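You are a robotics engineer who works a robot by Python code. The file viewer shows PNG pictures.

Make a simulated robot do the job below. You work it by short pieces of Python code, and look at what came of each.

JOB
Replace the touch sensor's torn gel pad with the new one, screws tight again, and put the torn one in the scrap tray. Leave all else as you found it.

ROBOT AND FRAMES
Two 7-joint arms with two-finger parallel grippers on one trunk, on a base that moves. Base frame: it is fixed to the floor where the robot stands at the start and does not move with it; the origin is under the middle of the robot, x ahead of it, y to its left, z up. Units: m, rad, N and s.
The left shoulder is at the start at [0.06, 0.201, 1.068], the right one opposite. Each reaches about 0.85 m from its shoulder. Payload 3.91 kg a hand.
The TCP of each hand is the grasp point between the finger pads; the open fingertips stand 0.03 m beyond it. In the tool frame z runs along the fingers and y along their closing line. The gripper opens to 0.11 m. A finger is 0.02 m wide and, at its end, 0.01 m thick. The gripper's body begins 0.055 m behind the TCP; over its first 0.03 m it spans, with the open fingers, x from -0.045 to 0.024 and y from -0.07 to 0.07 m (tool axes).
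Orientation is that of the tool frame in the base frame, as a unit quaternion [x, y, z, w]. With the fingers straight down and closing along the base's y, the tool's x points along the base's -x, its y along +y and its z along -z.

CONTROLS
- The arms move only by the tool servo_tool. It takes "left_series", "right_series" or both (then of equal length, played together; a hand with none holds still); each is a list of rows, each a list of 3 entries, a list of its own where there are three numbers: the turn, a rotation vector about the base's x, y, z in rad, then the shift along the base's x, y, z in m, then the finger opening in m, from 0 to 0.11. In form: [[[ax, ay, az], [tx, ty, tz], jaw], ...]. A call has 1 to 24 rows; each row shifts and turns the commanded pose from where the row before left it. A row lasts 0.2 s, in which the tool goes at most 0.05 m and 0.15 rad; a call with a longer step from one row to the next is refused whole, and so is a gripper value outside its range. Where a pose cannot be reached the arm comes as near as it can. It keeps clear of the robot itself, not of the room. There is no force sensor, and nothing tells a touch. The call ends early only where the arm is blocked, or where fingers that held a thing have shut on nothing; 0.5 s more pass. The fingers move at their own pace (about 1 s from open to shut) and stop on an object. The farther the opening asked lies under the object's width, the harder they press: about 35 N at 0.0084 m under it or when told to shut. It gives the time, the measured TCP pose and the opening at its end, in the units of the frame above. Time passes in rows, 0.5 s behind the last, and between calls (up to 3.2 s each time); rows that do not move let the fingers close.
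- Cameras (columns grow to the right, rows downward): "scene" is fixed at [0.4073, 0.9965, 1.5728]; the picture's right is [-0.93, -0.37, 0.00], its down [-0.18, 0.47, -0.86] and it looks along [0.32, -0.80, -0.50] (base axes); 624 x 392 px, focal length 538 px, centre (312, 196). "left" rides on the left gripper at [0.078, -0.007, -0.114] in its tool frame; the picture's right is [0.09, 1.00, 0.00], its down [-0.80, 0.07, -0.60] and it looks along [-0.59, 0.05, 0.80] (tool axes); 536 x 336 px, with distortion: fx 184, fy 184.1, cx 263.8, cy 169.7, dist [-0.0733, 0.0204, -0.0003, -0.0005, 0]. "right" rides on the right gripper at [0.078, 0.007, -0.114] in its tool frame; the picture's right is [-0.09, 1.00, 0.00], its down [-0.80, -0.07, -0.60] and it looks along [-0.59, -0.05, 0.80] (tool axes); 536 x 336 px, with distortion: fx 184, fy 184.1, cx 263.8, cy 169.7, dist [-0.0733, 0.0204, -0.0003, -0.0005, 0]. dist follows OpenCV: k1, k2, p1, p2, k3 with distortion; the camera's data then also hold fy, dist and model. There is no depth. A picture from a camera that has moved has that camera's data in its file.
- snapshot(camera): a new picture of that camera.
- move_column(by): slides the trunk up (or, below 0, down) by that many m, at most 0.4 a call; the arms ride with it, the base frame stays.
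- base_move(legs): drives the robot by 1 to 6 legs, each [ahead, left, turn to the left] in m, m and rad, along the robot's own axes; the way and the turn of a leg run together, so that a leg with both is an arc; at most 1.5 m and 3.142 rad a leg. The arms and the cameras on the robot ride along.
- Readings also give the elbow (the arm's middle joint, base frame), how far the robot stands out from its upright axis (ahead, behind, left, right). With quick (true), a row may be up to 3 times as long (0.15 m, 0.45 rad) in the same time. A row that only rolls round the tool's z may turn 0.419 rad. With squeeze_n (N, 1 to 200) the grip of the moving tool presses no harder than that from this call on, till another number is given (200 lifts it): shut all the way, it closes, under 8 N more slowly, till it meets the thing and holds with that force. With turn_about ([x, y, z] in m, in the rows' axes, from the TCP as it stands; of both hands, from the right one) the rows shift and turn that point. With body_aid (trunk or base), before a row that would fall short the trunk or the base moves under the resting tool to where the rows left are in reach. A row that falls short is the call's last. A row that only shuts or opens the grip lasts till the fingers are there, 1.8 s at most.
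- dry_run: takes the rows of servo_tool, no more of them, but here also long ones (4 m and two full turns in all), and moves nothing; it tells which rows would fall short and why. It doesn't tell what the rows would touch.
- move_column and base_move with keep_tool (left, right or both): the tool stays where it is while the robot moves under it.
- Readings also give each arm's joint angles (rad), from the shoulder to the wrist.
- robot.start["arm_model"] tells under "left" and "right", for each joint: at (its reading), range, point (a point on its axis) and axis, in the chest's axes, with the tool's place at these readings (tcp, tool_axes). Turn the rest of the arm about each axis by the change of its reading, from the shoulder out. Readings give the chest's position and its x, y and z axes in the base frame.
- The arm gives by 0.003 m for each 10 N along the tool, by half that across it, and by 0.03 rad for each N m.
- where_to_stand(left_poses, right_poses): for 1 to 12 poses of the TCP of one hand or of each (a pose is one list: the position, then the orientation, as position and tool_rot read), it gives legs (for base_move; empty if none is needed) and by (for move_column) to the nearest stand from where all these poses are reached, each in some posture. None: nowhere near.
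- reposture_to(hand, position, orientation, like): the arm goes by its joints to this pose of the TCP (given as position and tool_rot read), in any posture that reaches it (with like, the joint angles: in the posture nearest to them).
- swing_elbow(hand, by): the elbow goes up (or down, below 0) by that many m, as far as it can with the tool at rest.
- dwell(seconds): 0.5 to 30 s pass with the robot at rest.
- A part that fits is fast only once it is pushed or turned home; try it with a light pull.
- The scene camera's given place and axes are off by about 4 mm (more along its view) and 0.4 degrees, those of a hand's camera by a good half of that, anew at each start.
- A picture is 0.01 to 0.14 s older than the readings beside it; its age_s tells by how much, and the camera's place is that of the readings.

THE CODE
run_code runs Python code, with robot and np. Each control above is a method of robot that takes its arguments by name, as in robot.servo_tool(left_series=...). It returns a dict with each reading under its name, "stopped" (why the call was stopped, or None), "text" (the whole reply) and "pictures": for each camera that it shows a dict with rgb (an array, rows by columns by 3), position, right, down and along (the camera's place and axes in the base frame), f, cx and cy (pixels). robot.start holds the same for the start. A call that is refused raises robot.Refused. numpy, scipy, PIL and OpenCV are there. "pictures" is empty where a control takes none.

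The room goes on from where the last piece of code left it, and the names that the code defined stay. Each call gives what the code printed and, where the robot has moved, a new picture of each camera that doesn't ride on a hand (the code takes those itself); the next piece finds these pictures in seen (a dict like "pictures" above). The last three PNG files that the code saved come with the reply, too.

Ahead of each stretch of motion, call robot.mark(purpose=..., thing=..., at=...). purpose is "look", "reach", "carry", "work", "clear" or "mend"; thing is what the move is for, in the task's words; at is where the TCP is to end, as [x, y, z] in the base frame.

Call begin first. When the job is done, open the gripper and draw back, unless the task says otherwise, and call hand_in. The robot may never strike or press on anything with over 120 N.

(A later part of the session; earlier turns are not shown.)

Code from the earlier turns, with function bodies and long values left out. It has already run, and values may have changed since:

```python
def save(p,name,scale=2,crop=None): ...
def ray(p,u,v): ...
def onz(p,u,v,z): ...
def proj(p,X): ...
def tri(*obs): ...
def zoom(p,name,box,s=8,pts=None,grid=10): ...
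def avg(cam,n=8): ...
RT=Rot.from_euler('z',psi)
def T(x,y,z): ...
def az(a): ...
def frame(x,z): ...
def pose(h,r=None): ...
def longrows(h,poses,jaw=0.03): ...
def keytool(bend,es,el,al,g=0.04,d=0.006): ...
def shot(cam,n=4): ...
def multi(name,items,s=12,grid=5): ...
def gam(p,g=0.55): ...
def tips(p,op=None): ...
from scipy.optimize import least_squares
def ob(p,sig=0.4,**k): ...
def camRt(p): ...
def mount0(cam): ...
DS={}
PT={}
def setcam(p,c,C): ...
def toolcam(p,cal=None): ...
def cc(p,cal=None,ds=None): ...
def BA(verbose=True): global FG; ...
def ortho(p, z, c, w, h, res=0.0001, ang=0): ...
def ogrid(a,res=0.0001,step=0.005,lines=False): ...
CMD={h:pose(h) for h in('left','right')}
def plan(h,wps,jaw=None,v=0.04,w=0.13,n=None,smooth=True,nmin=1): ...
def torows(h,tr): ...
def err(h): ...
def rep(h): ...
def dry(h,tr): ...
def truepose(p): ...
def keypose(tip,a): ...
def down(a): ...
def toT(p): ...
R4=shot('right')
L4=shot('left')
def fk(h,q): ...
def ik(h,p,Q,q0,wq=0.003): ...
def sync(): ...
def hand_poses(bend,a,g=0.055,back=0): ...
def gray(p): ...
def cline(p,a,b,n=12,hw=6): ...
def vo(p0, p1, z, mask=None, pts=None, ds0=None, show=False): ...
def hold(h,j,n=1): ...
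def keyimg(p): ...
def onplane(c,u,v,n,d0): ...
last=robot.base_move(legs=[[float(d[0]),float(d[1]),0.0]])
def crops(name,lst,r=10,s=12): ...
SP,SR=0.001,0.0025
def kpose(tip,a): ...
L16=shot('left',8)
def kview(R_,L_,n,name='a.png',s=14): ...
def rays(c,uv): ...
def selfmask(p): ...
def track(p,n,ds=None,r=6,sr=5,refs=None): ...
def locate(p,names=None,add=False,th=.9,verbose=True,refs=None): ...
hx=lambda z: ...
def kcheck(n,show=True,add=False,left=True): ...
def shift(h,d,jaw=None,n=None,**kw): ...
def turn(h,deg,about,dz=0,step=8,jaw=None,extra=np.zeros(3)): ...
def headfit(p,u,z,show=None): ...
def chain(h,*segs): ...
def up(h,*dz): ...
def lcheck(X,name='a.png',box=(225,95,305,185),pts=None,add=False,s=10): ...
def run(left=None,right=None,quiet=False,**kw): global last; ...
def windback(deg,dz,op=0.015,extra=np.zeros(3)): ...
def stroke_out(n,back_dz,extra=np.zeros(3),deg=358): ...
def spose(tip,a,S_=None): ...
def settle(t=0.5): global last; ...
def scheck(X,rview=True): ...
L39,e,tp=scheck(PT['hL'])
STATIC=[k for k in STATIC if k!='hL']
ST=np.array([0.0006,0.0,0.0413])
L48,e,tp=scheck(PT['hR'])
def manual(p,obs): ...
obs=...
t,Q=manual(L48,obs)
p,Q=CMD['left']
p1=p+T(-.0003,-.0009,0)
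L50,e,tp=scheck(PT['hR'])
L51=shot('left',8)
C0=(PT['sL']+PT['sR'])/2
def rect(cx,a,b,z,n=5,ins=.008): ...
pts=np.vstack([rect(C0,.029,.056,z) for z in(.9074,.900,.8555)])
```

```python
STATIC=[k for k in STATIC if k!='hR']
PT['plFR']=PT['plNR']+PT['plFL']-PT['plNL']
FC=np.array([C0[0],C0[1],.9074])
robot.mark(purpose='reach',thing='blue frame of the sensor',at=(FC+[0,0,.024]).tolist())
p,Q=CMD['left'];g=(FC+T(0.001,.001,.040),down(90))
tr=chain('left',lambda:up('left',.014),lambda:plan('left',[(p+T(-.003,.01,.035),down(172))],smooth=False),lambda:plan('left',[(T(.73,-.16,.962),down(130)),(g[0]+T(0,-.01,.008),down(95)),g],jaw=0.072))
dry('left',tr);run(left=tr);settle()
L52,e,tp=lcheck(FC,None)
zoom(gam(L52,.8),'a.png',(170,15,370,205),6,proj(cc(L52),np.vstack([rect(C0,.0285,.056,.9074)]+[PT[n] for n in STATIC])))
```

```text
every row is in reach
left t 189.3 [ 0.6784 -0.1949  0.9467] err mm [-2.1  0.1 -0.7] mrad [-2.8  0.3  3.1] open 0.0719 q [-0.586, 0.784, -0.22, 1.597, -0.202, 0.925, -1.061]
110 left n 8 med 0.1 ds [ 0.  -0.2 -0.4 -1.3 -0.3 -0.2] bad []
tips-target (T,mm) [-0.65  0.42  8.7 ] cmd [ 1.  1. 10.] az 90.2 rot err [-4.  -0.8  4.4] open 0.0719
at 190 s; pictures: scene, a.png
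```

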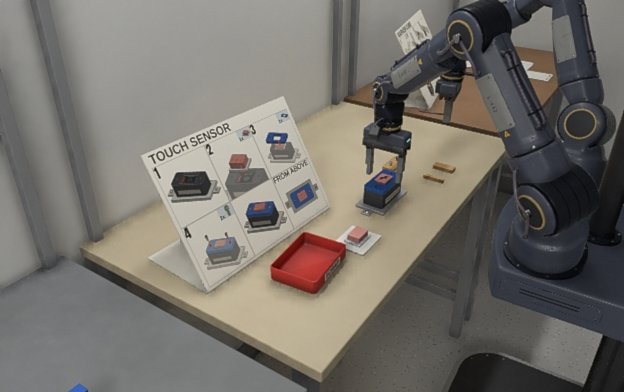

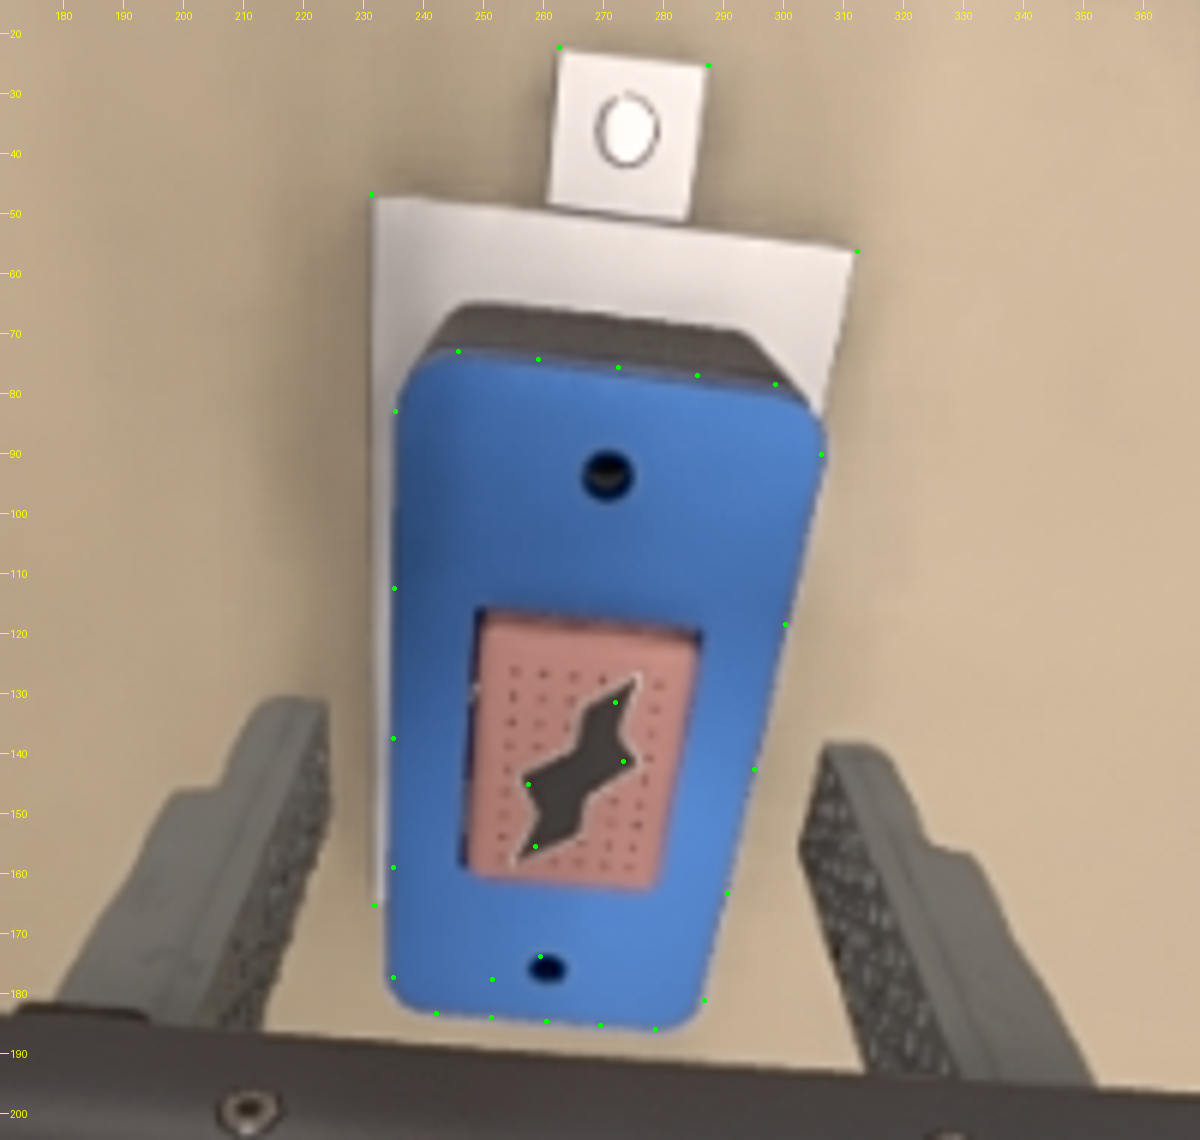

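```python
STATIC=[k for k in STATIC if not k.startswith('tear')]
ob(L52,.2,plNL=(231.4,47.0),plFL=(312.3,56.2),tbNL=(262.9,22.3),tbFL=(287.4,25.2))
shift('left',[0.6,-0.4,-14.3],n=3,quiet=True)
L53,e,tp=lcheck(FC,None)
assert -7.3<e[2]<-4
robot.mark(purpose='carry',thing='blue frame to the table',at=T(.60,-.05,.885).tolist())
run(left=hold('left',0.0),squeeze_n=12)
L54,e,tp=lcheck(FC,None);FR_CMD=CMD['left'];FR_TRUE=tp
assert .05<last['left_opening']<.06
run(left=up('left',.003,.008,.015,.022));L55,e,tp=lcheck(FC,None)
multi('a.png',[(gam(L54,.8),(205,15,330,205)),(gam(L55,.8),(205,15,330,205))],6,grid=10)
S8=shot('scene');zoom(S8,'b.png',(345,140,420,220),10)
```

```text
111 left n 4 med 0.05 ds [ 1.4  0.5 -1.4 -0.2 -0.3  0.3] bad []
tips-target (T,mm) [-0.41  0.19 -5.3 ] cmd [ 1.6  0.6 -4.3] az 90.3 rot err [-2.9 -0.7  4.9] open 0.0719
left t 192.3 [ 0.6776 -0.1955  0.9335] err mm [-3.4 -0.   0.4] mrad [0.  0.  4.6] open 0.0579 q [-0.579, 0.808, -0.222, 1.606, -0.208, 0.892, -1.054]
112 left n 4 med 0.11 ds [ 1.5  0.5 -1.3 -0.1 -0.3 -0.3] bad []
tips-target (T,mm) [-0.36  0.73 -5.21] cmd [ 1.6  0.6 -4.3] az 90.2 rot err [-0.  -0.3  4.3] open 0.0579
left t 193.5 [ 0.6787 -0.195   0.9544] err mm [-2.3  0.5 -0.7] mrad [1.6 1.3 4.6] open 0.0578 q [-0.606, 0.773, -0.239, 1.587, -0.188, 0.949, -1.068]
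113 left n 4 med 0.04 ds [ 0.4 -0.3 -1.1 -0.3 -0.1  0.4] bad []
tips-target (T,mm) [-0.29  0.4  15.89] cmd [ 1.6  0.6 17.7] az 90.3 rot err [1.  1.4 5. ] open 0.0578
at 193 s; pictures: scene, a.png, b.png
```

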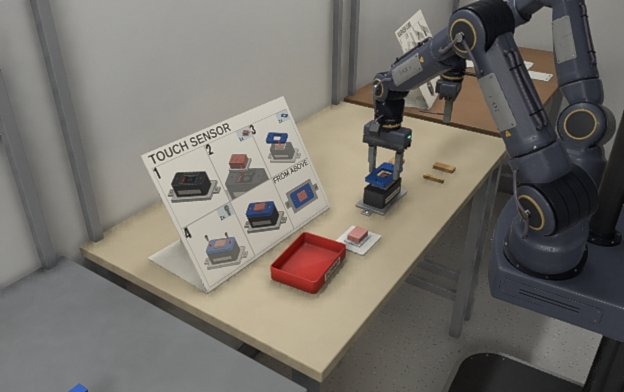

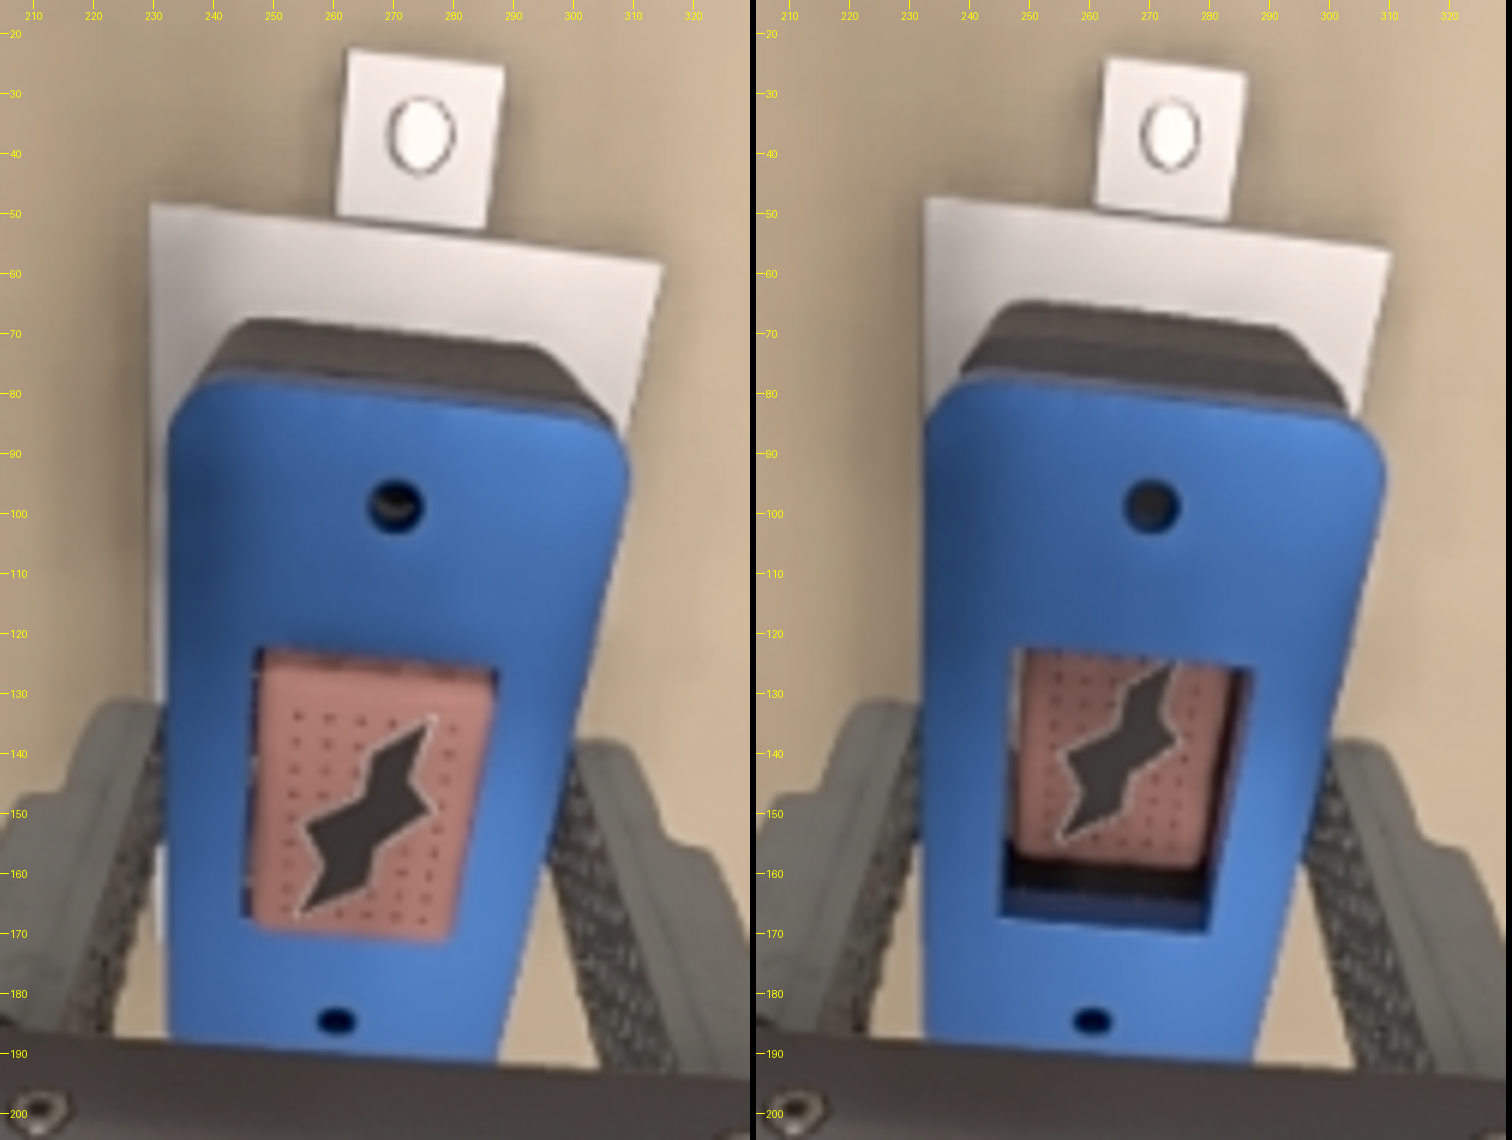

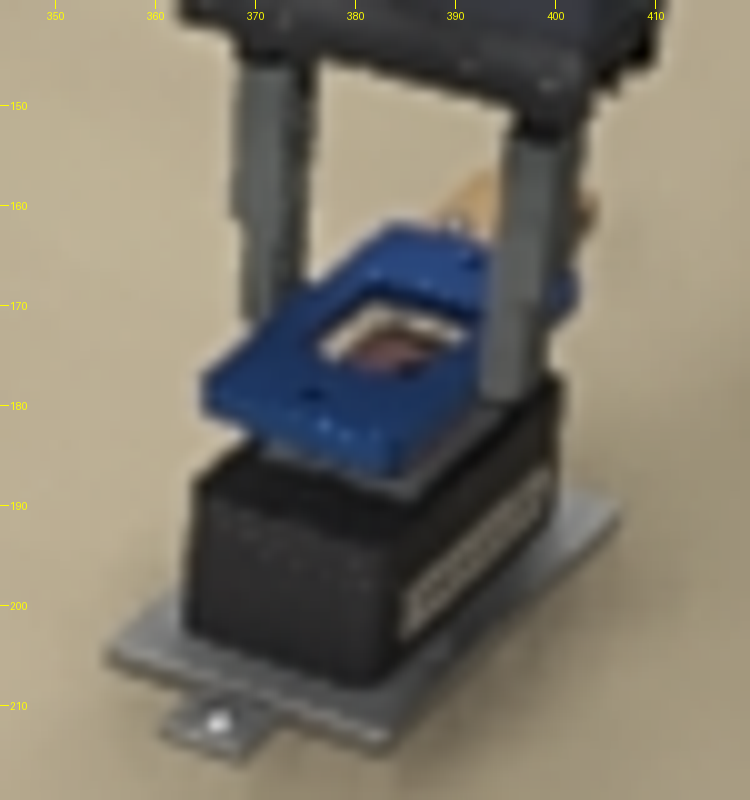

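```python
p,Q=CMD['left'];g=FR_CMD[0]+T(-.108,0,-.0455)
tr=plan('left',[(p+T(-.02,0,.004),Q),(p+T(-.085,0,0),Q),(g+[0,0,.02],Q),(g,Q)],v=0.025)
dry('left',tr);run(left=tr)
L56,e,tp=lcheck(np.array([g[0],g[1],.8503]),None,add=True)
zoom(gam(L56,.6),'a.png',(200,10,500,205),5)
```

```text
every row is in reach
left t 195.4 [ 0.5738 -0.1734  0.8886] err mm [-1.5 -0.4  1. ] mrad [1.6 1.3 4.6] open 0.0578 q [-0.705, 0.744, -0.251, 2.012, -0.248, 0.59, -0.888]
115 left n 4 med 0.21 ds [ 0.3  2.1 -1.2 -0.8 -0.6  1.2] bad []
tips-target (T,mm) [-1.55  1.43  7.05] cmd [0.  0.  7.3] az 90.3 rot err [0.6 0.8 5.8] open 0.0578
at 195 s; pictures: scene, a.png
```

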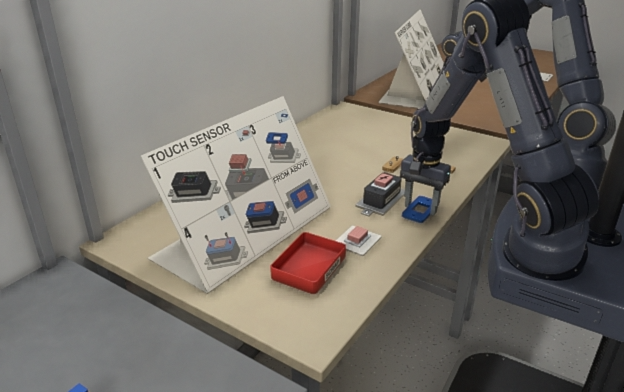

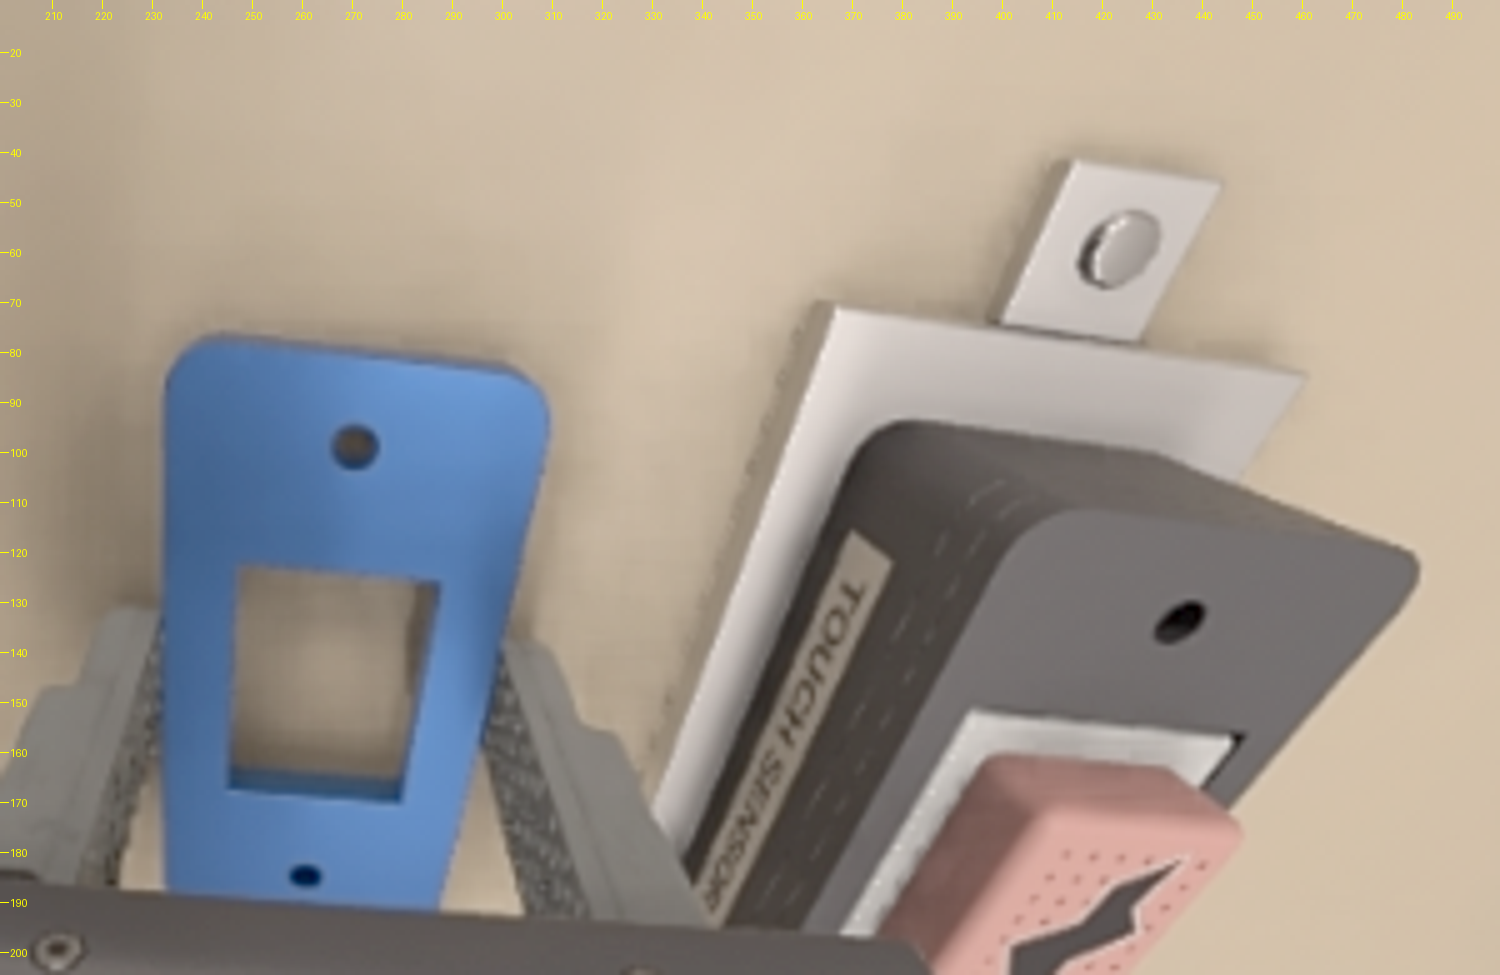

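```python
shift('left',[0,0,-3.3],quiet=True)
run(left=hold('left',0.07),quiet=True);FT_CMD=CMD['left'];L57,e,FT_TRUE=lcheck(np.array([g[0],g[1],.8503]),None)
robot.mark(purpose='reach',thing='torn gel pad',at=(FC+[0,0,.025]).tolist())
p,Q=CMD['left'];g=FR_CMD[0]+T(.0003,-.0005,.015)
tr=chain('left',lambda:up('left',.012,.035),lambda:plan('left',[(p+T(.01,0,.064),Q),(p+T(.04,0,.076),Q),(g+T(-.01,0,.008),Q),(g,Q)],v=0.03,jaw=0.046))
run(left=tr)
L58,e,tp=lcheck(FC,None,add=True)
multi('a.png',[(gam(L57,.7),(205,15,330,205)),(gam(L58,.6),(205,15,330,205))],6,grid=10)
```

```text
116 left n 4 med 0.19 ds [ 0.5  0.1 -0.6 -1.  -0.9  1. ] bad []
tips-target (T,mm) [-0.67  0.13  3.6 ] cmd [0. 0. 4.] az 90.4 rot err [-7.7 -3.2  6.8] open 0.0696
left t 198.9 [ 0.6785 -0.1959  0.9468] err mm [-2.7  0.1 -1.3] mrad [ 1.3 -1.6  0.2] open 0.0485 q [-0.588, 0.784, -0.222, 1.59, -0.202, 0.934, -1.063]
117 left n 4 med 0.1 ds [ 1.4  0.6 -0.7 -0.1 -0.4 -0.4] bad []
tips-target (T,mm) [0.56 0.66 8.7 ] cmd [ 1.9  0.1 10.7] az 90.0 rot err [ 1.6 -1.6 -0.1] open 0.0485
at 199 s; pictures: scene, a.png
```

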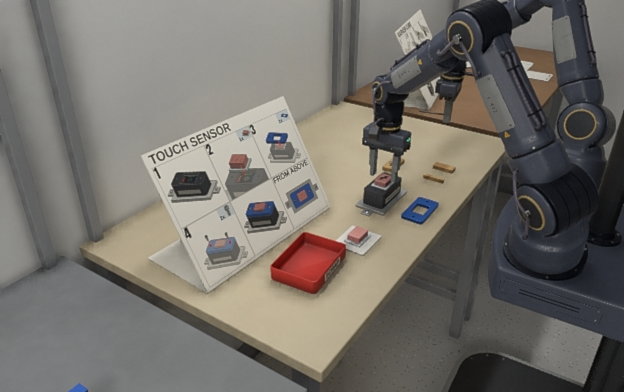

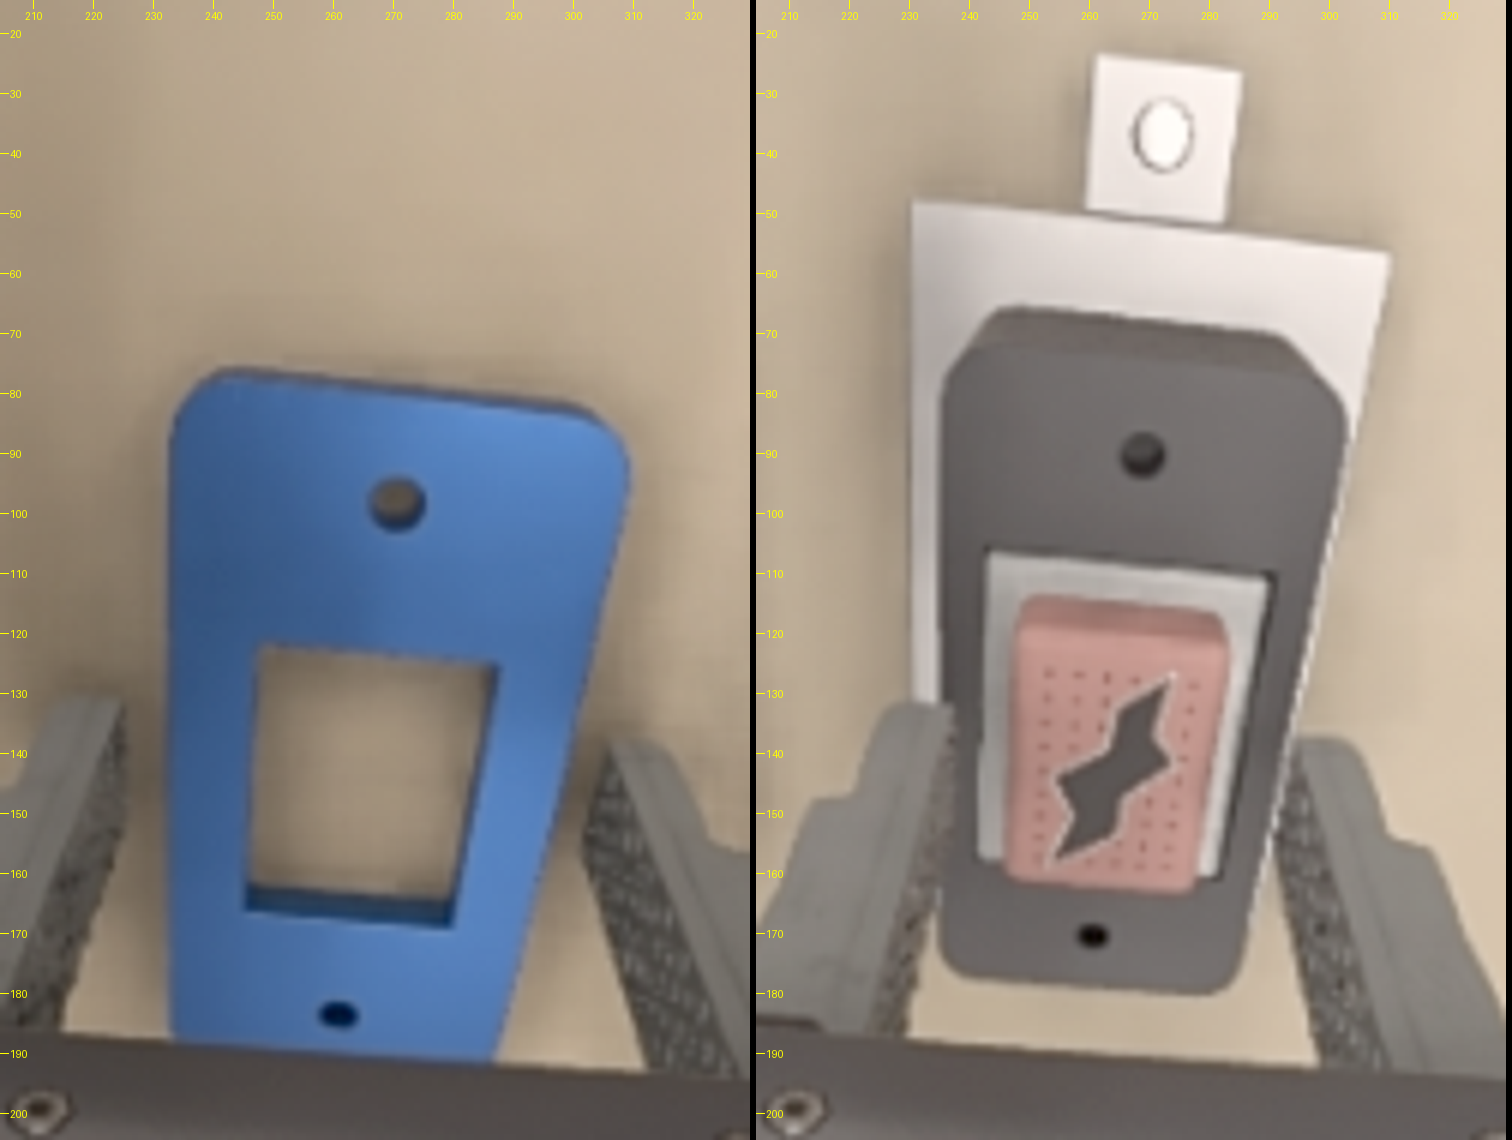

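```python
X,e_=tri((cc(L58),268.8,90.3),(cc(L56),435.5,134));print(toT(X),e_,toT(PT['sL']))
PT['bL']=np.array([*PT['sL'][:2],X[2]]);PT['bR']=np.array([*PT['sR'][:2],X[2]]);print(proj(cc(L58),np.array([PT['bL'],PT['bR']])))
print('tray',[toT(onz(cc(L16),*u,z)) for u,z in(((336,57),.885),((516,57),.885),((316,168),.885),((441,167),.885),((321,151),.853),((422,151),.853))])
shift('left',[-0.3,-0.6,-14.0],n=3,quiet=True)
run(left=hold('left',0.0),squeeze_n=6)
L59,e,tp=lcheck(FC,None);PD_CMD=CMD['left']
assert .028<last['left_opening']<.035
TRAY=T(.712,.28,.853)
robot.mark(purpose='carry',thing='torn gel pad to the scrap tray',at=(TRAY+[0,0,.04]).tolist())
run(left=up('left',.003,.009,.018));L60,e,tp=lcheck(FC,None)
multi('a.png',[(gam(L59,.7),(215,65,315,195)),(gam(L60,.7),(215,65,315,195))],7,grid=10)
```

```text
[ 0.7053 -0.0066  0.8984] [0.0001, 0.0001] [ 0.7052 -0.0068  0.9132]
[[268.7082  90.4139]
 [260.6287 171.0149]]
tray [array([0.6569, 0.2168, 0.885 ]), array([0.6423, 0.3584, 0.885 ]), array([0.7629, 0.2278, 0.885 ]), array([0.7476, 0.3732, 0.885 ]), array([0.759 , 0.2405, 0.853 ]), array([0.7455, 0.3715, 0.853 ])]
left t 201.6 [ 0.6777 -0.1967  0.9317] err mm [-3.  -0.1 -2.4] mrad [ 2.8 -0.3  0.2] open 0.0316 q [-0.599, 0.815, -0.246, 1.599, -0.182, 0.895, -1.073]
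118 left n 4 med 0.11 ds [ 1.   0.1 -0.1  0.  -0.3  0.4] bad []
tips-target (T,mm) [-0.38 -0.87 -5.78] cmd [ 1.6 -0.5 -3.3] az 90.0 rot err [2.9 0.  0.6] open 0.0316
left t 202.7 [ 0.6779 -0.1957  0.9511] err mm [-2.8  0.9 -1. ] mrad [ 2.8 -0.3  0.2] open 0.0316 q [-0.607, 0.78, -0.243, 1.587, -0.183, 0.942, -1.075]
119 left n 4 med 0.05 ds [ 1.  -0.9 -0.4 -0.3 -0.3  0.3] bad []
tips-target (T,mm) [-0.15 -0.83 13.28] cmd [ 1.6 -0.5 14.7] az 90.0 rot err [ 2.6 -0.1  0.5] open 0.0316
at 203 s; pictures: scene, a.png
```

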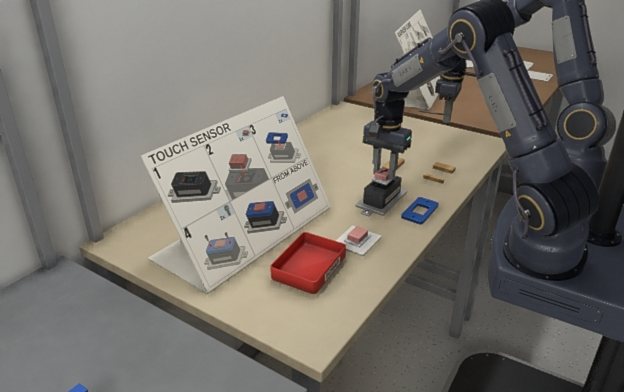

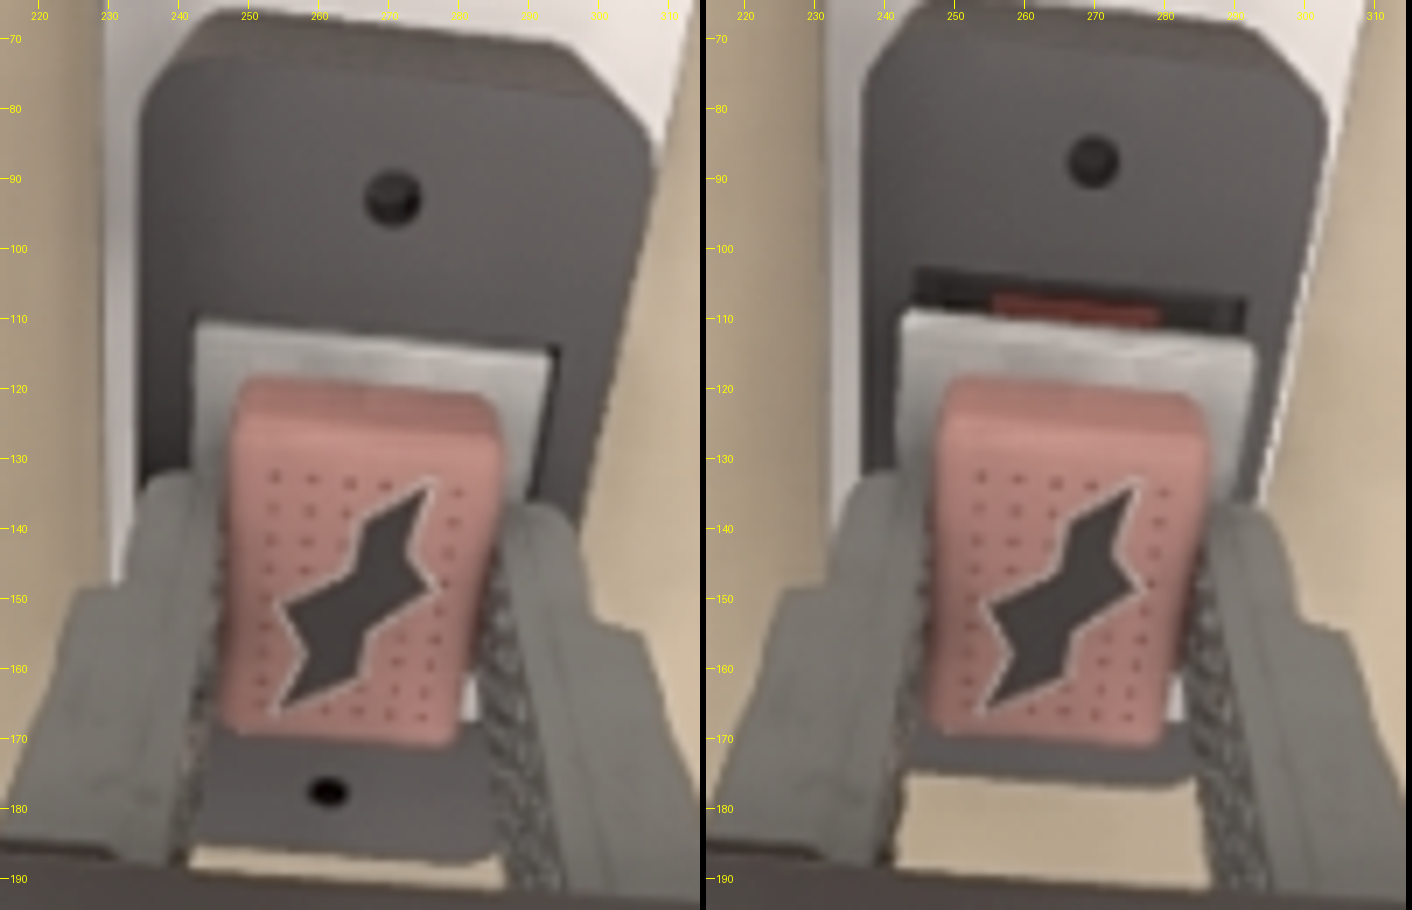

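```python
ob(L58,.2,bL=(268.8,90.3),bR=(260.6,170.6));STATIC+=['bL','bR']
# new pad from its corner dots
d16=[(231.3,42.3),(271.5,46.5),(231,70.7),(268.7,74.3)]
zoom(L4,'c.png',(285,35,355,95),12,grid=5)
zz=.8707;D=np.array([toT(onz(cc(L16),*u,zz)) for u in d16]);print(D,D.mean(0))
print(proj(cc(L4),RT.apply(D)))
ang=np.degrees(np.arctan2(*((D[1]-D[0]+D[3]-D[2])[1::-1])));print(ang)
NP=RT.apply(D.mean(0))
p,Q=CMD['left'];g=T(.704,.295,.8925)
tr=plan('left',[(p+T(0,.025,.008),Q),(T(.704,.25,.955),down(94)),(g+T(0,-.004,.035),down(95)),(g,down(95))],v=0.035)
dry('left',tr);run(left=tr);L61=shot('left')
run(left=hold('left',0.046),quiet=True)
robot.mark(purpose='reach',thing='new gel pad',at=(NP+[0,0,.02]).tolist())
p,Q=CMD['left'];g=NP+T(.0015,0,.036)
tr=chain('left',lambda:up('left',.015),lambda:plan('left',[(p+T(0,-.01,.043),Q),(g+T(0,.03,.03),down(ang)),(g+[0,0,.008],down(ang)),(g,down(ang))],v=0.03))
run(left=tr);settle()
L62=shot('left',8);save(L61,'b.png',2)
zoom(L62,'a.png',(195,60,335,200),8,proj(cc(L62),np.vstack([RT.apply(D),[PT[n] for n in('shNR','shNL','shFR','shFL')]])),grid=5)
```

```text
[[0.6555 0.1336 0.8707]
 [0.6556 0.1665 0.8707]
 [0.6769 0.1333 0.8707]
 [0.6769 0.1664 0.8707]] [0.6662 0.15   0.8707]
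[[302.7974  50.1997]
 [340.5549  55.3247]
 [297.6445  77.3499]
 [333.2402  81.6253]]
89.91478954655695
every row is in reach
left t 206.3 [0.7505 0.1421 0.8947] err mm [0.5 0.3 2.2] mrad [-0.2 -2.8 -1.8] open 0.0316 q [0.119, 0.651, -0.318, 1.576, -0.183, 0.817, -1.773]
left t 209.3 [0.6809 0.0075 0.9062] err mm [-3.4  0.  -0.5] mrad [1.6 1.3 1.7] open 0.0453 q [-0.234, 0.579, -0.33, 1.876, -0.264, 0.712, -1.457]
at 210 s; pictures: scene, c.png, b.png, a.png
```

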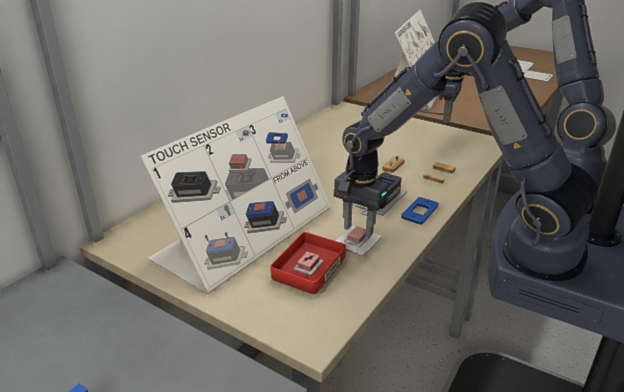

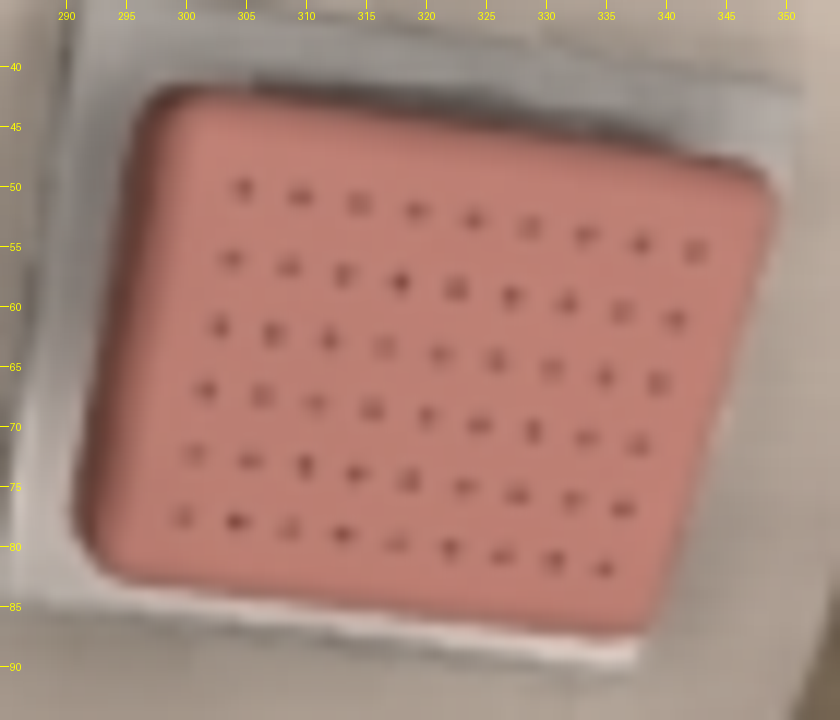

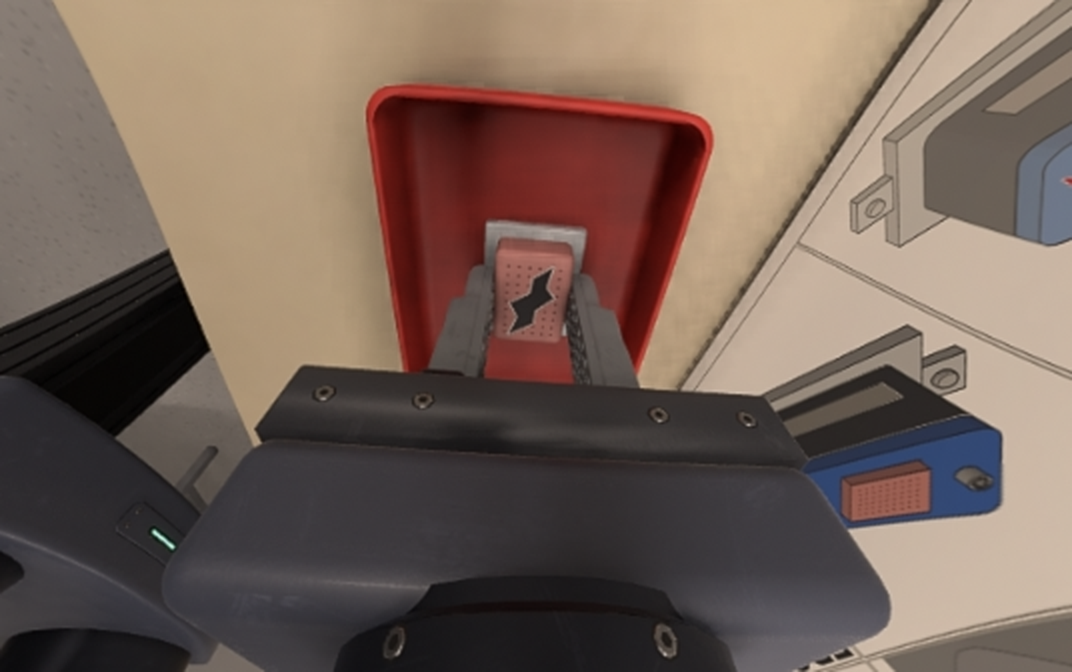

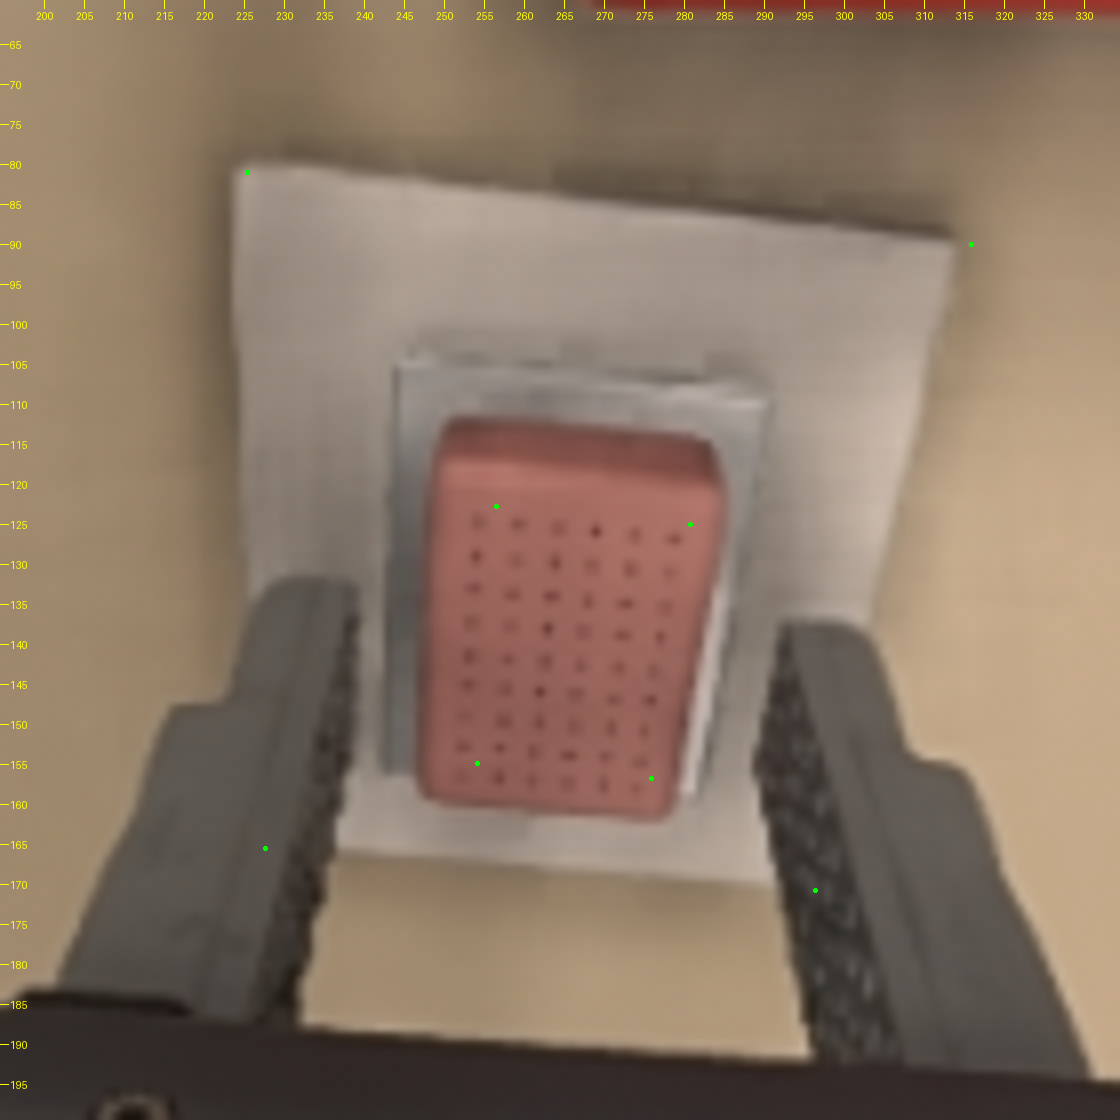

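```python
d4=[(304.7,50.3),(342.4,55.4),(299.8,77.7),(334.9,81.8)]
d62=[(252.2,156.4),(254.3,124.7),(274.0,158.0),(278.8,126.8)]
t,Q=manual(L62,[('shNL',(223.7,79.6)),('shFL',(314,89.2))])
DW=np.array([tri((cc(L16),*a),(cc(L4),*b),(cc(L62),*c_))[0] for a,b,c_ in zip(d16,d4,d62)]);print(toT(DW))
DT=np.array([onz(cc(L62),*u,DW[:,2].mean()) for u in d62]);DTt=Q.inv().apply(DT-t);print(DTt,DTt.mean(0))
print(np.array([toT(onz(cc(L58),*u,PT['tear2'][2])) for u in[(251.5,158.2),(253.3,126.8),(272.8,160.2),(277.5,128.8)]]))
```

```text
[ 1.5 -1.   0.7  0.   0.   1.6] [-0.   0.3  0.1 -0.2]
[[0.6554 0.1342 0.8762]
 [0.6554 0.1661 0.8763]
 [0.6762 0.1342 0.8762]
 [0.6762 0.1661 0.8761]]
[[-0.0146 -0.0107  0.0309]
 [ 0.0173 -0.0106  0.031 ]
 [-0.0145  0.0101  0.0309]
 [ 0.0173  0.0104  0.0309]] [ 0.0014 -0.0002  0.0309]
[[ 0.6945 -0.0664  0.9142]
 [ 0.6944 -0.0342  0.9142]
 [ 0.7151 -0.0669  0.9142]
 [ 0.7154 -0.0342  0.9142]]
at 210 s; pictures: none, as the robot has not moved
```

```python
shift('left',[-0.2,1.4,-13.0],n=3,quiet=True)
run(left=hold('left',0.0),squeeze_n=5)
L63=shot('left',6);assert .028<last['left_opening']<.035
robot.mark(purpose='carry',thing='new gel pad into the sensor',at=PD_CMD[0].tolist())
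p,Q=CMD['left'];g=PD_CMD[0]+T(.0003,.0008,.010)
tr=plan('left',[(p+[0,0,.025],Q),(p+T(.008,-.035,.056),Q),(g+T(-.004,.04,.012),PD_CMD[1]),(g+[0,0,.004],PD_CMD[1]),(g,PD_CMD[1])],v=0.03)
dry('left',tr);run(left=tr);settle()
L64,e,tp=lcheck(FC,None)
multi('a.png',[(gam(L63,.7),(215,65,315,195)),(gam(L64,.6),(215,65,315,195),proj(cc(L64),np.array([PT['bL'],PT['bR']])))],7,grid=10)
zoom(gam(L64,.6),'b.png',(235,98,300,180),14,grid=5)
```

```text
left t 212.5 [0.682  0.0091 0.894 ] err mm [-2.4  0.2  0.3] mrad [-1.6 -1.3  1.7] open 0.0318 q [-0.216, 0.606, -0.326, 1.881, -0.267, 0.674, -1.459]
every row is in reach
left t 215.6 [ 0.6791 -0.1938  0.9428] err mm [-2.1  2.1 -1.3] mrad [ 2.8 -0.3  0.2] open 0.0318 q [-0.593, 0.792, -0.236, 1.597, -0.194, 0.918, -1.072]
123 left n 5 med 0.11 ds [ 0.8 -0.6 -0.1 -0.1 -1.   1.2] bad []
tips-target (T,mm) [0.44 1.37 5.38] cmd [1.9 0.3 6.7] az 90.1 rot err [ 1.6 -2.2  1.5] open 0.0318
at 216 s; pictures: scene, a.png, b.png
```

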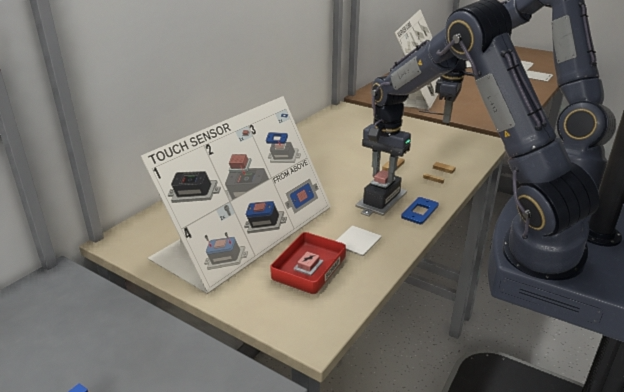

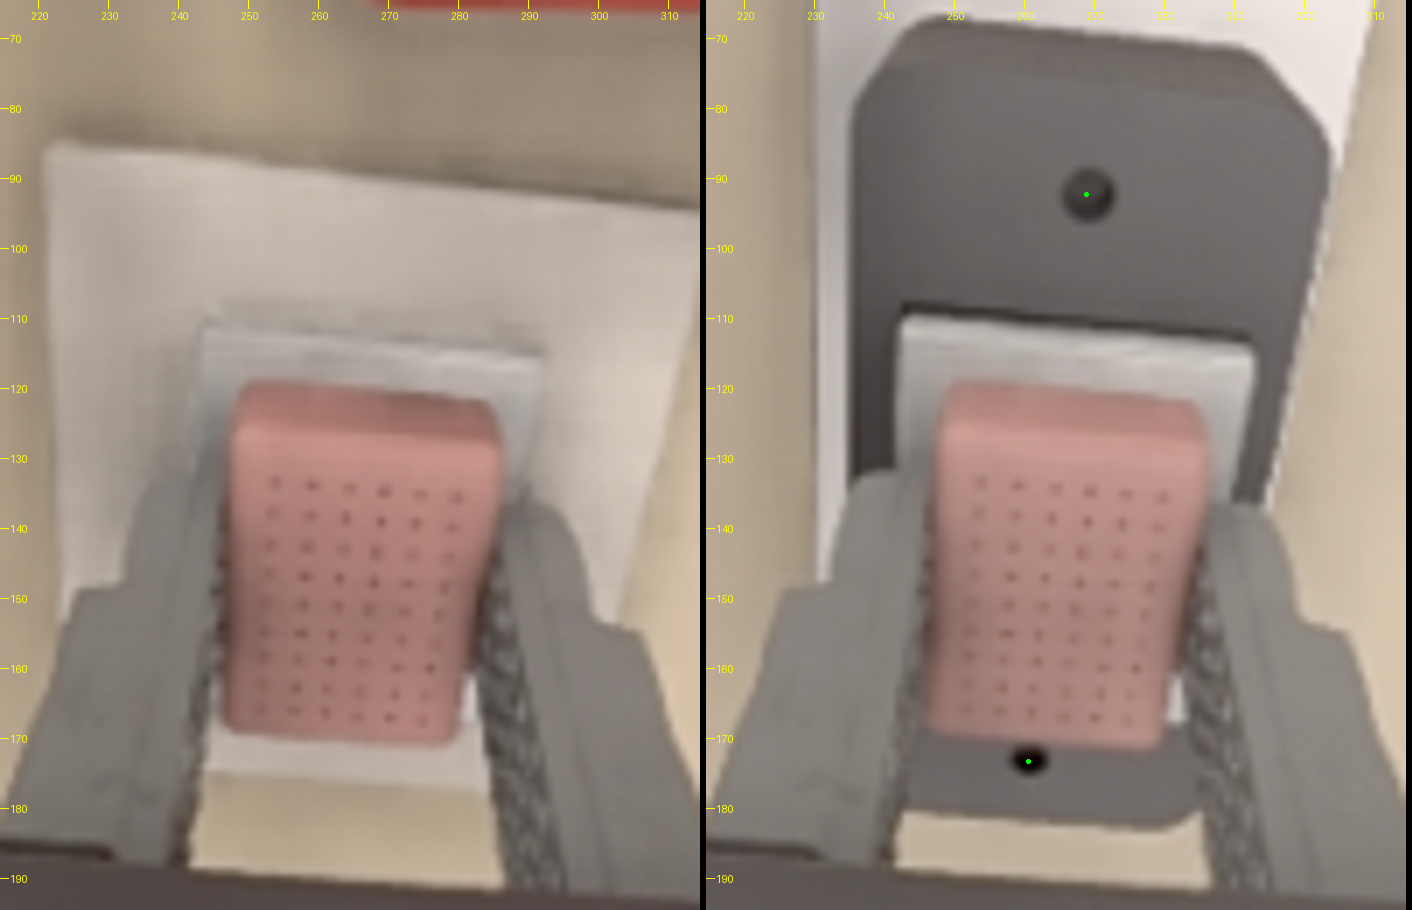

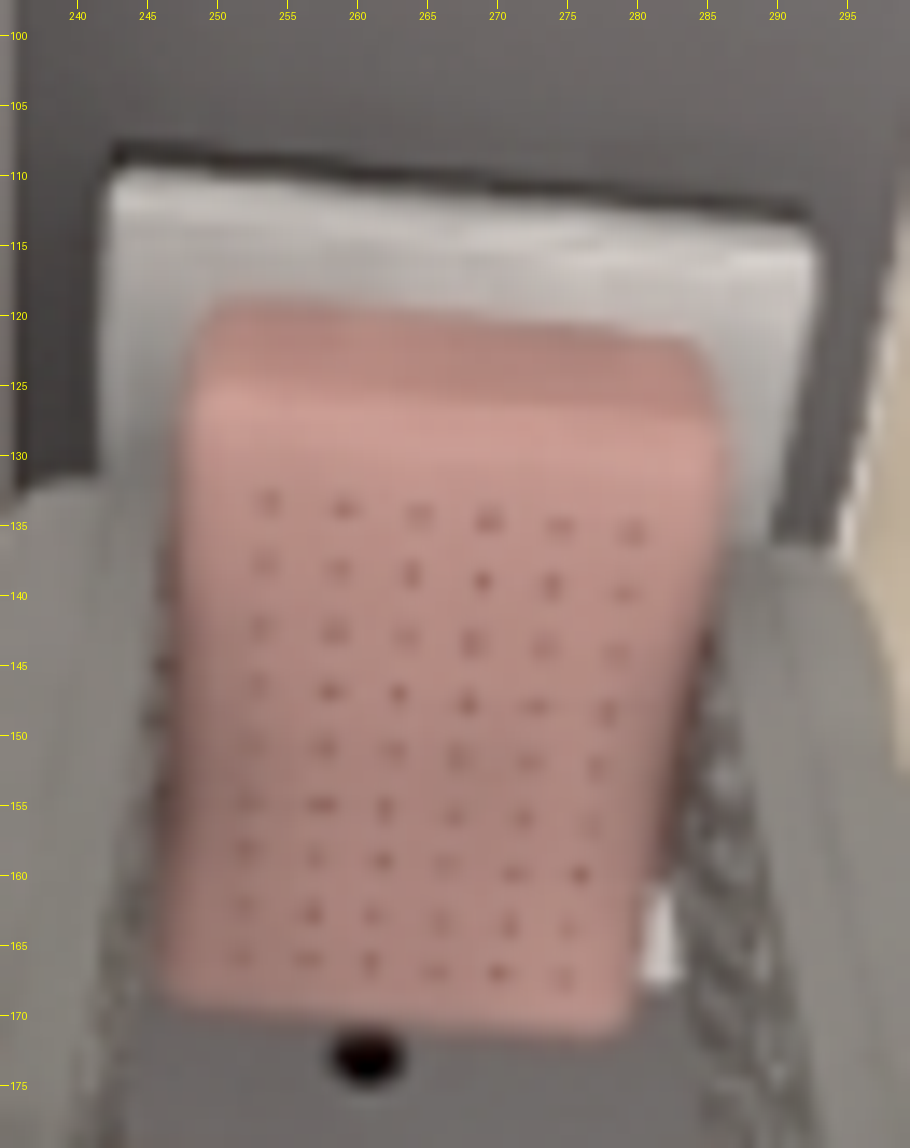

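```python
shift('left',[-0.44,-1.15,-6.5],quiet=True)
L65,e,tp=lcheck(FC,None)
d=np.array([0,.2])-e[:2];p,Q=CMD['left'];p1=p+T(d[0]/1000,d[1]/1000,0)
if np.hypot(*d)<.9:
    dz=(e[2]+6.6)/1000
    run(left=[(p1-[0,0,k*dz],Q,0) for k in(.1,.4,.75,1)],quiet=True)
    L66,e,tp=lcheck(FC,None)
    multi('a.png',[(gam(L59,.6),(225,80,305,190)),(gam(L66,.6),(225,80,305,190))],9,grid=10)
```

```text
124 left n 5 med 0.12 ds [ 0.6 -0.7 -1.1 -0.2 -1.3 -0.4] bad []
tips-target (T,mm) [-0.03  0.19 -0.93] cmd [ 1.46 -0.85  0.2 ] az 90.1 rot err [ 2.9 -1.   1.4] open 0.0318
125 left n 6 med 0.1 ds [ 0.1 -0.3 -0.4 -0.8 -0.8 -0.2] bad []
tips-target (T,mm) [ 0.16 -0.33 -4.83] cmd [ 1.49 -0.84 -5.47] az 90.0 rot err [ 2.2 -0.7  0.1] open 0.0318
at 218 s; pictures: scene, a.png
```

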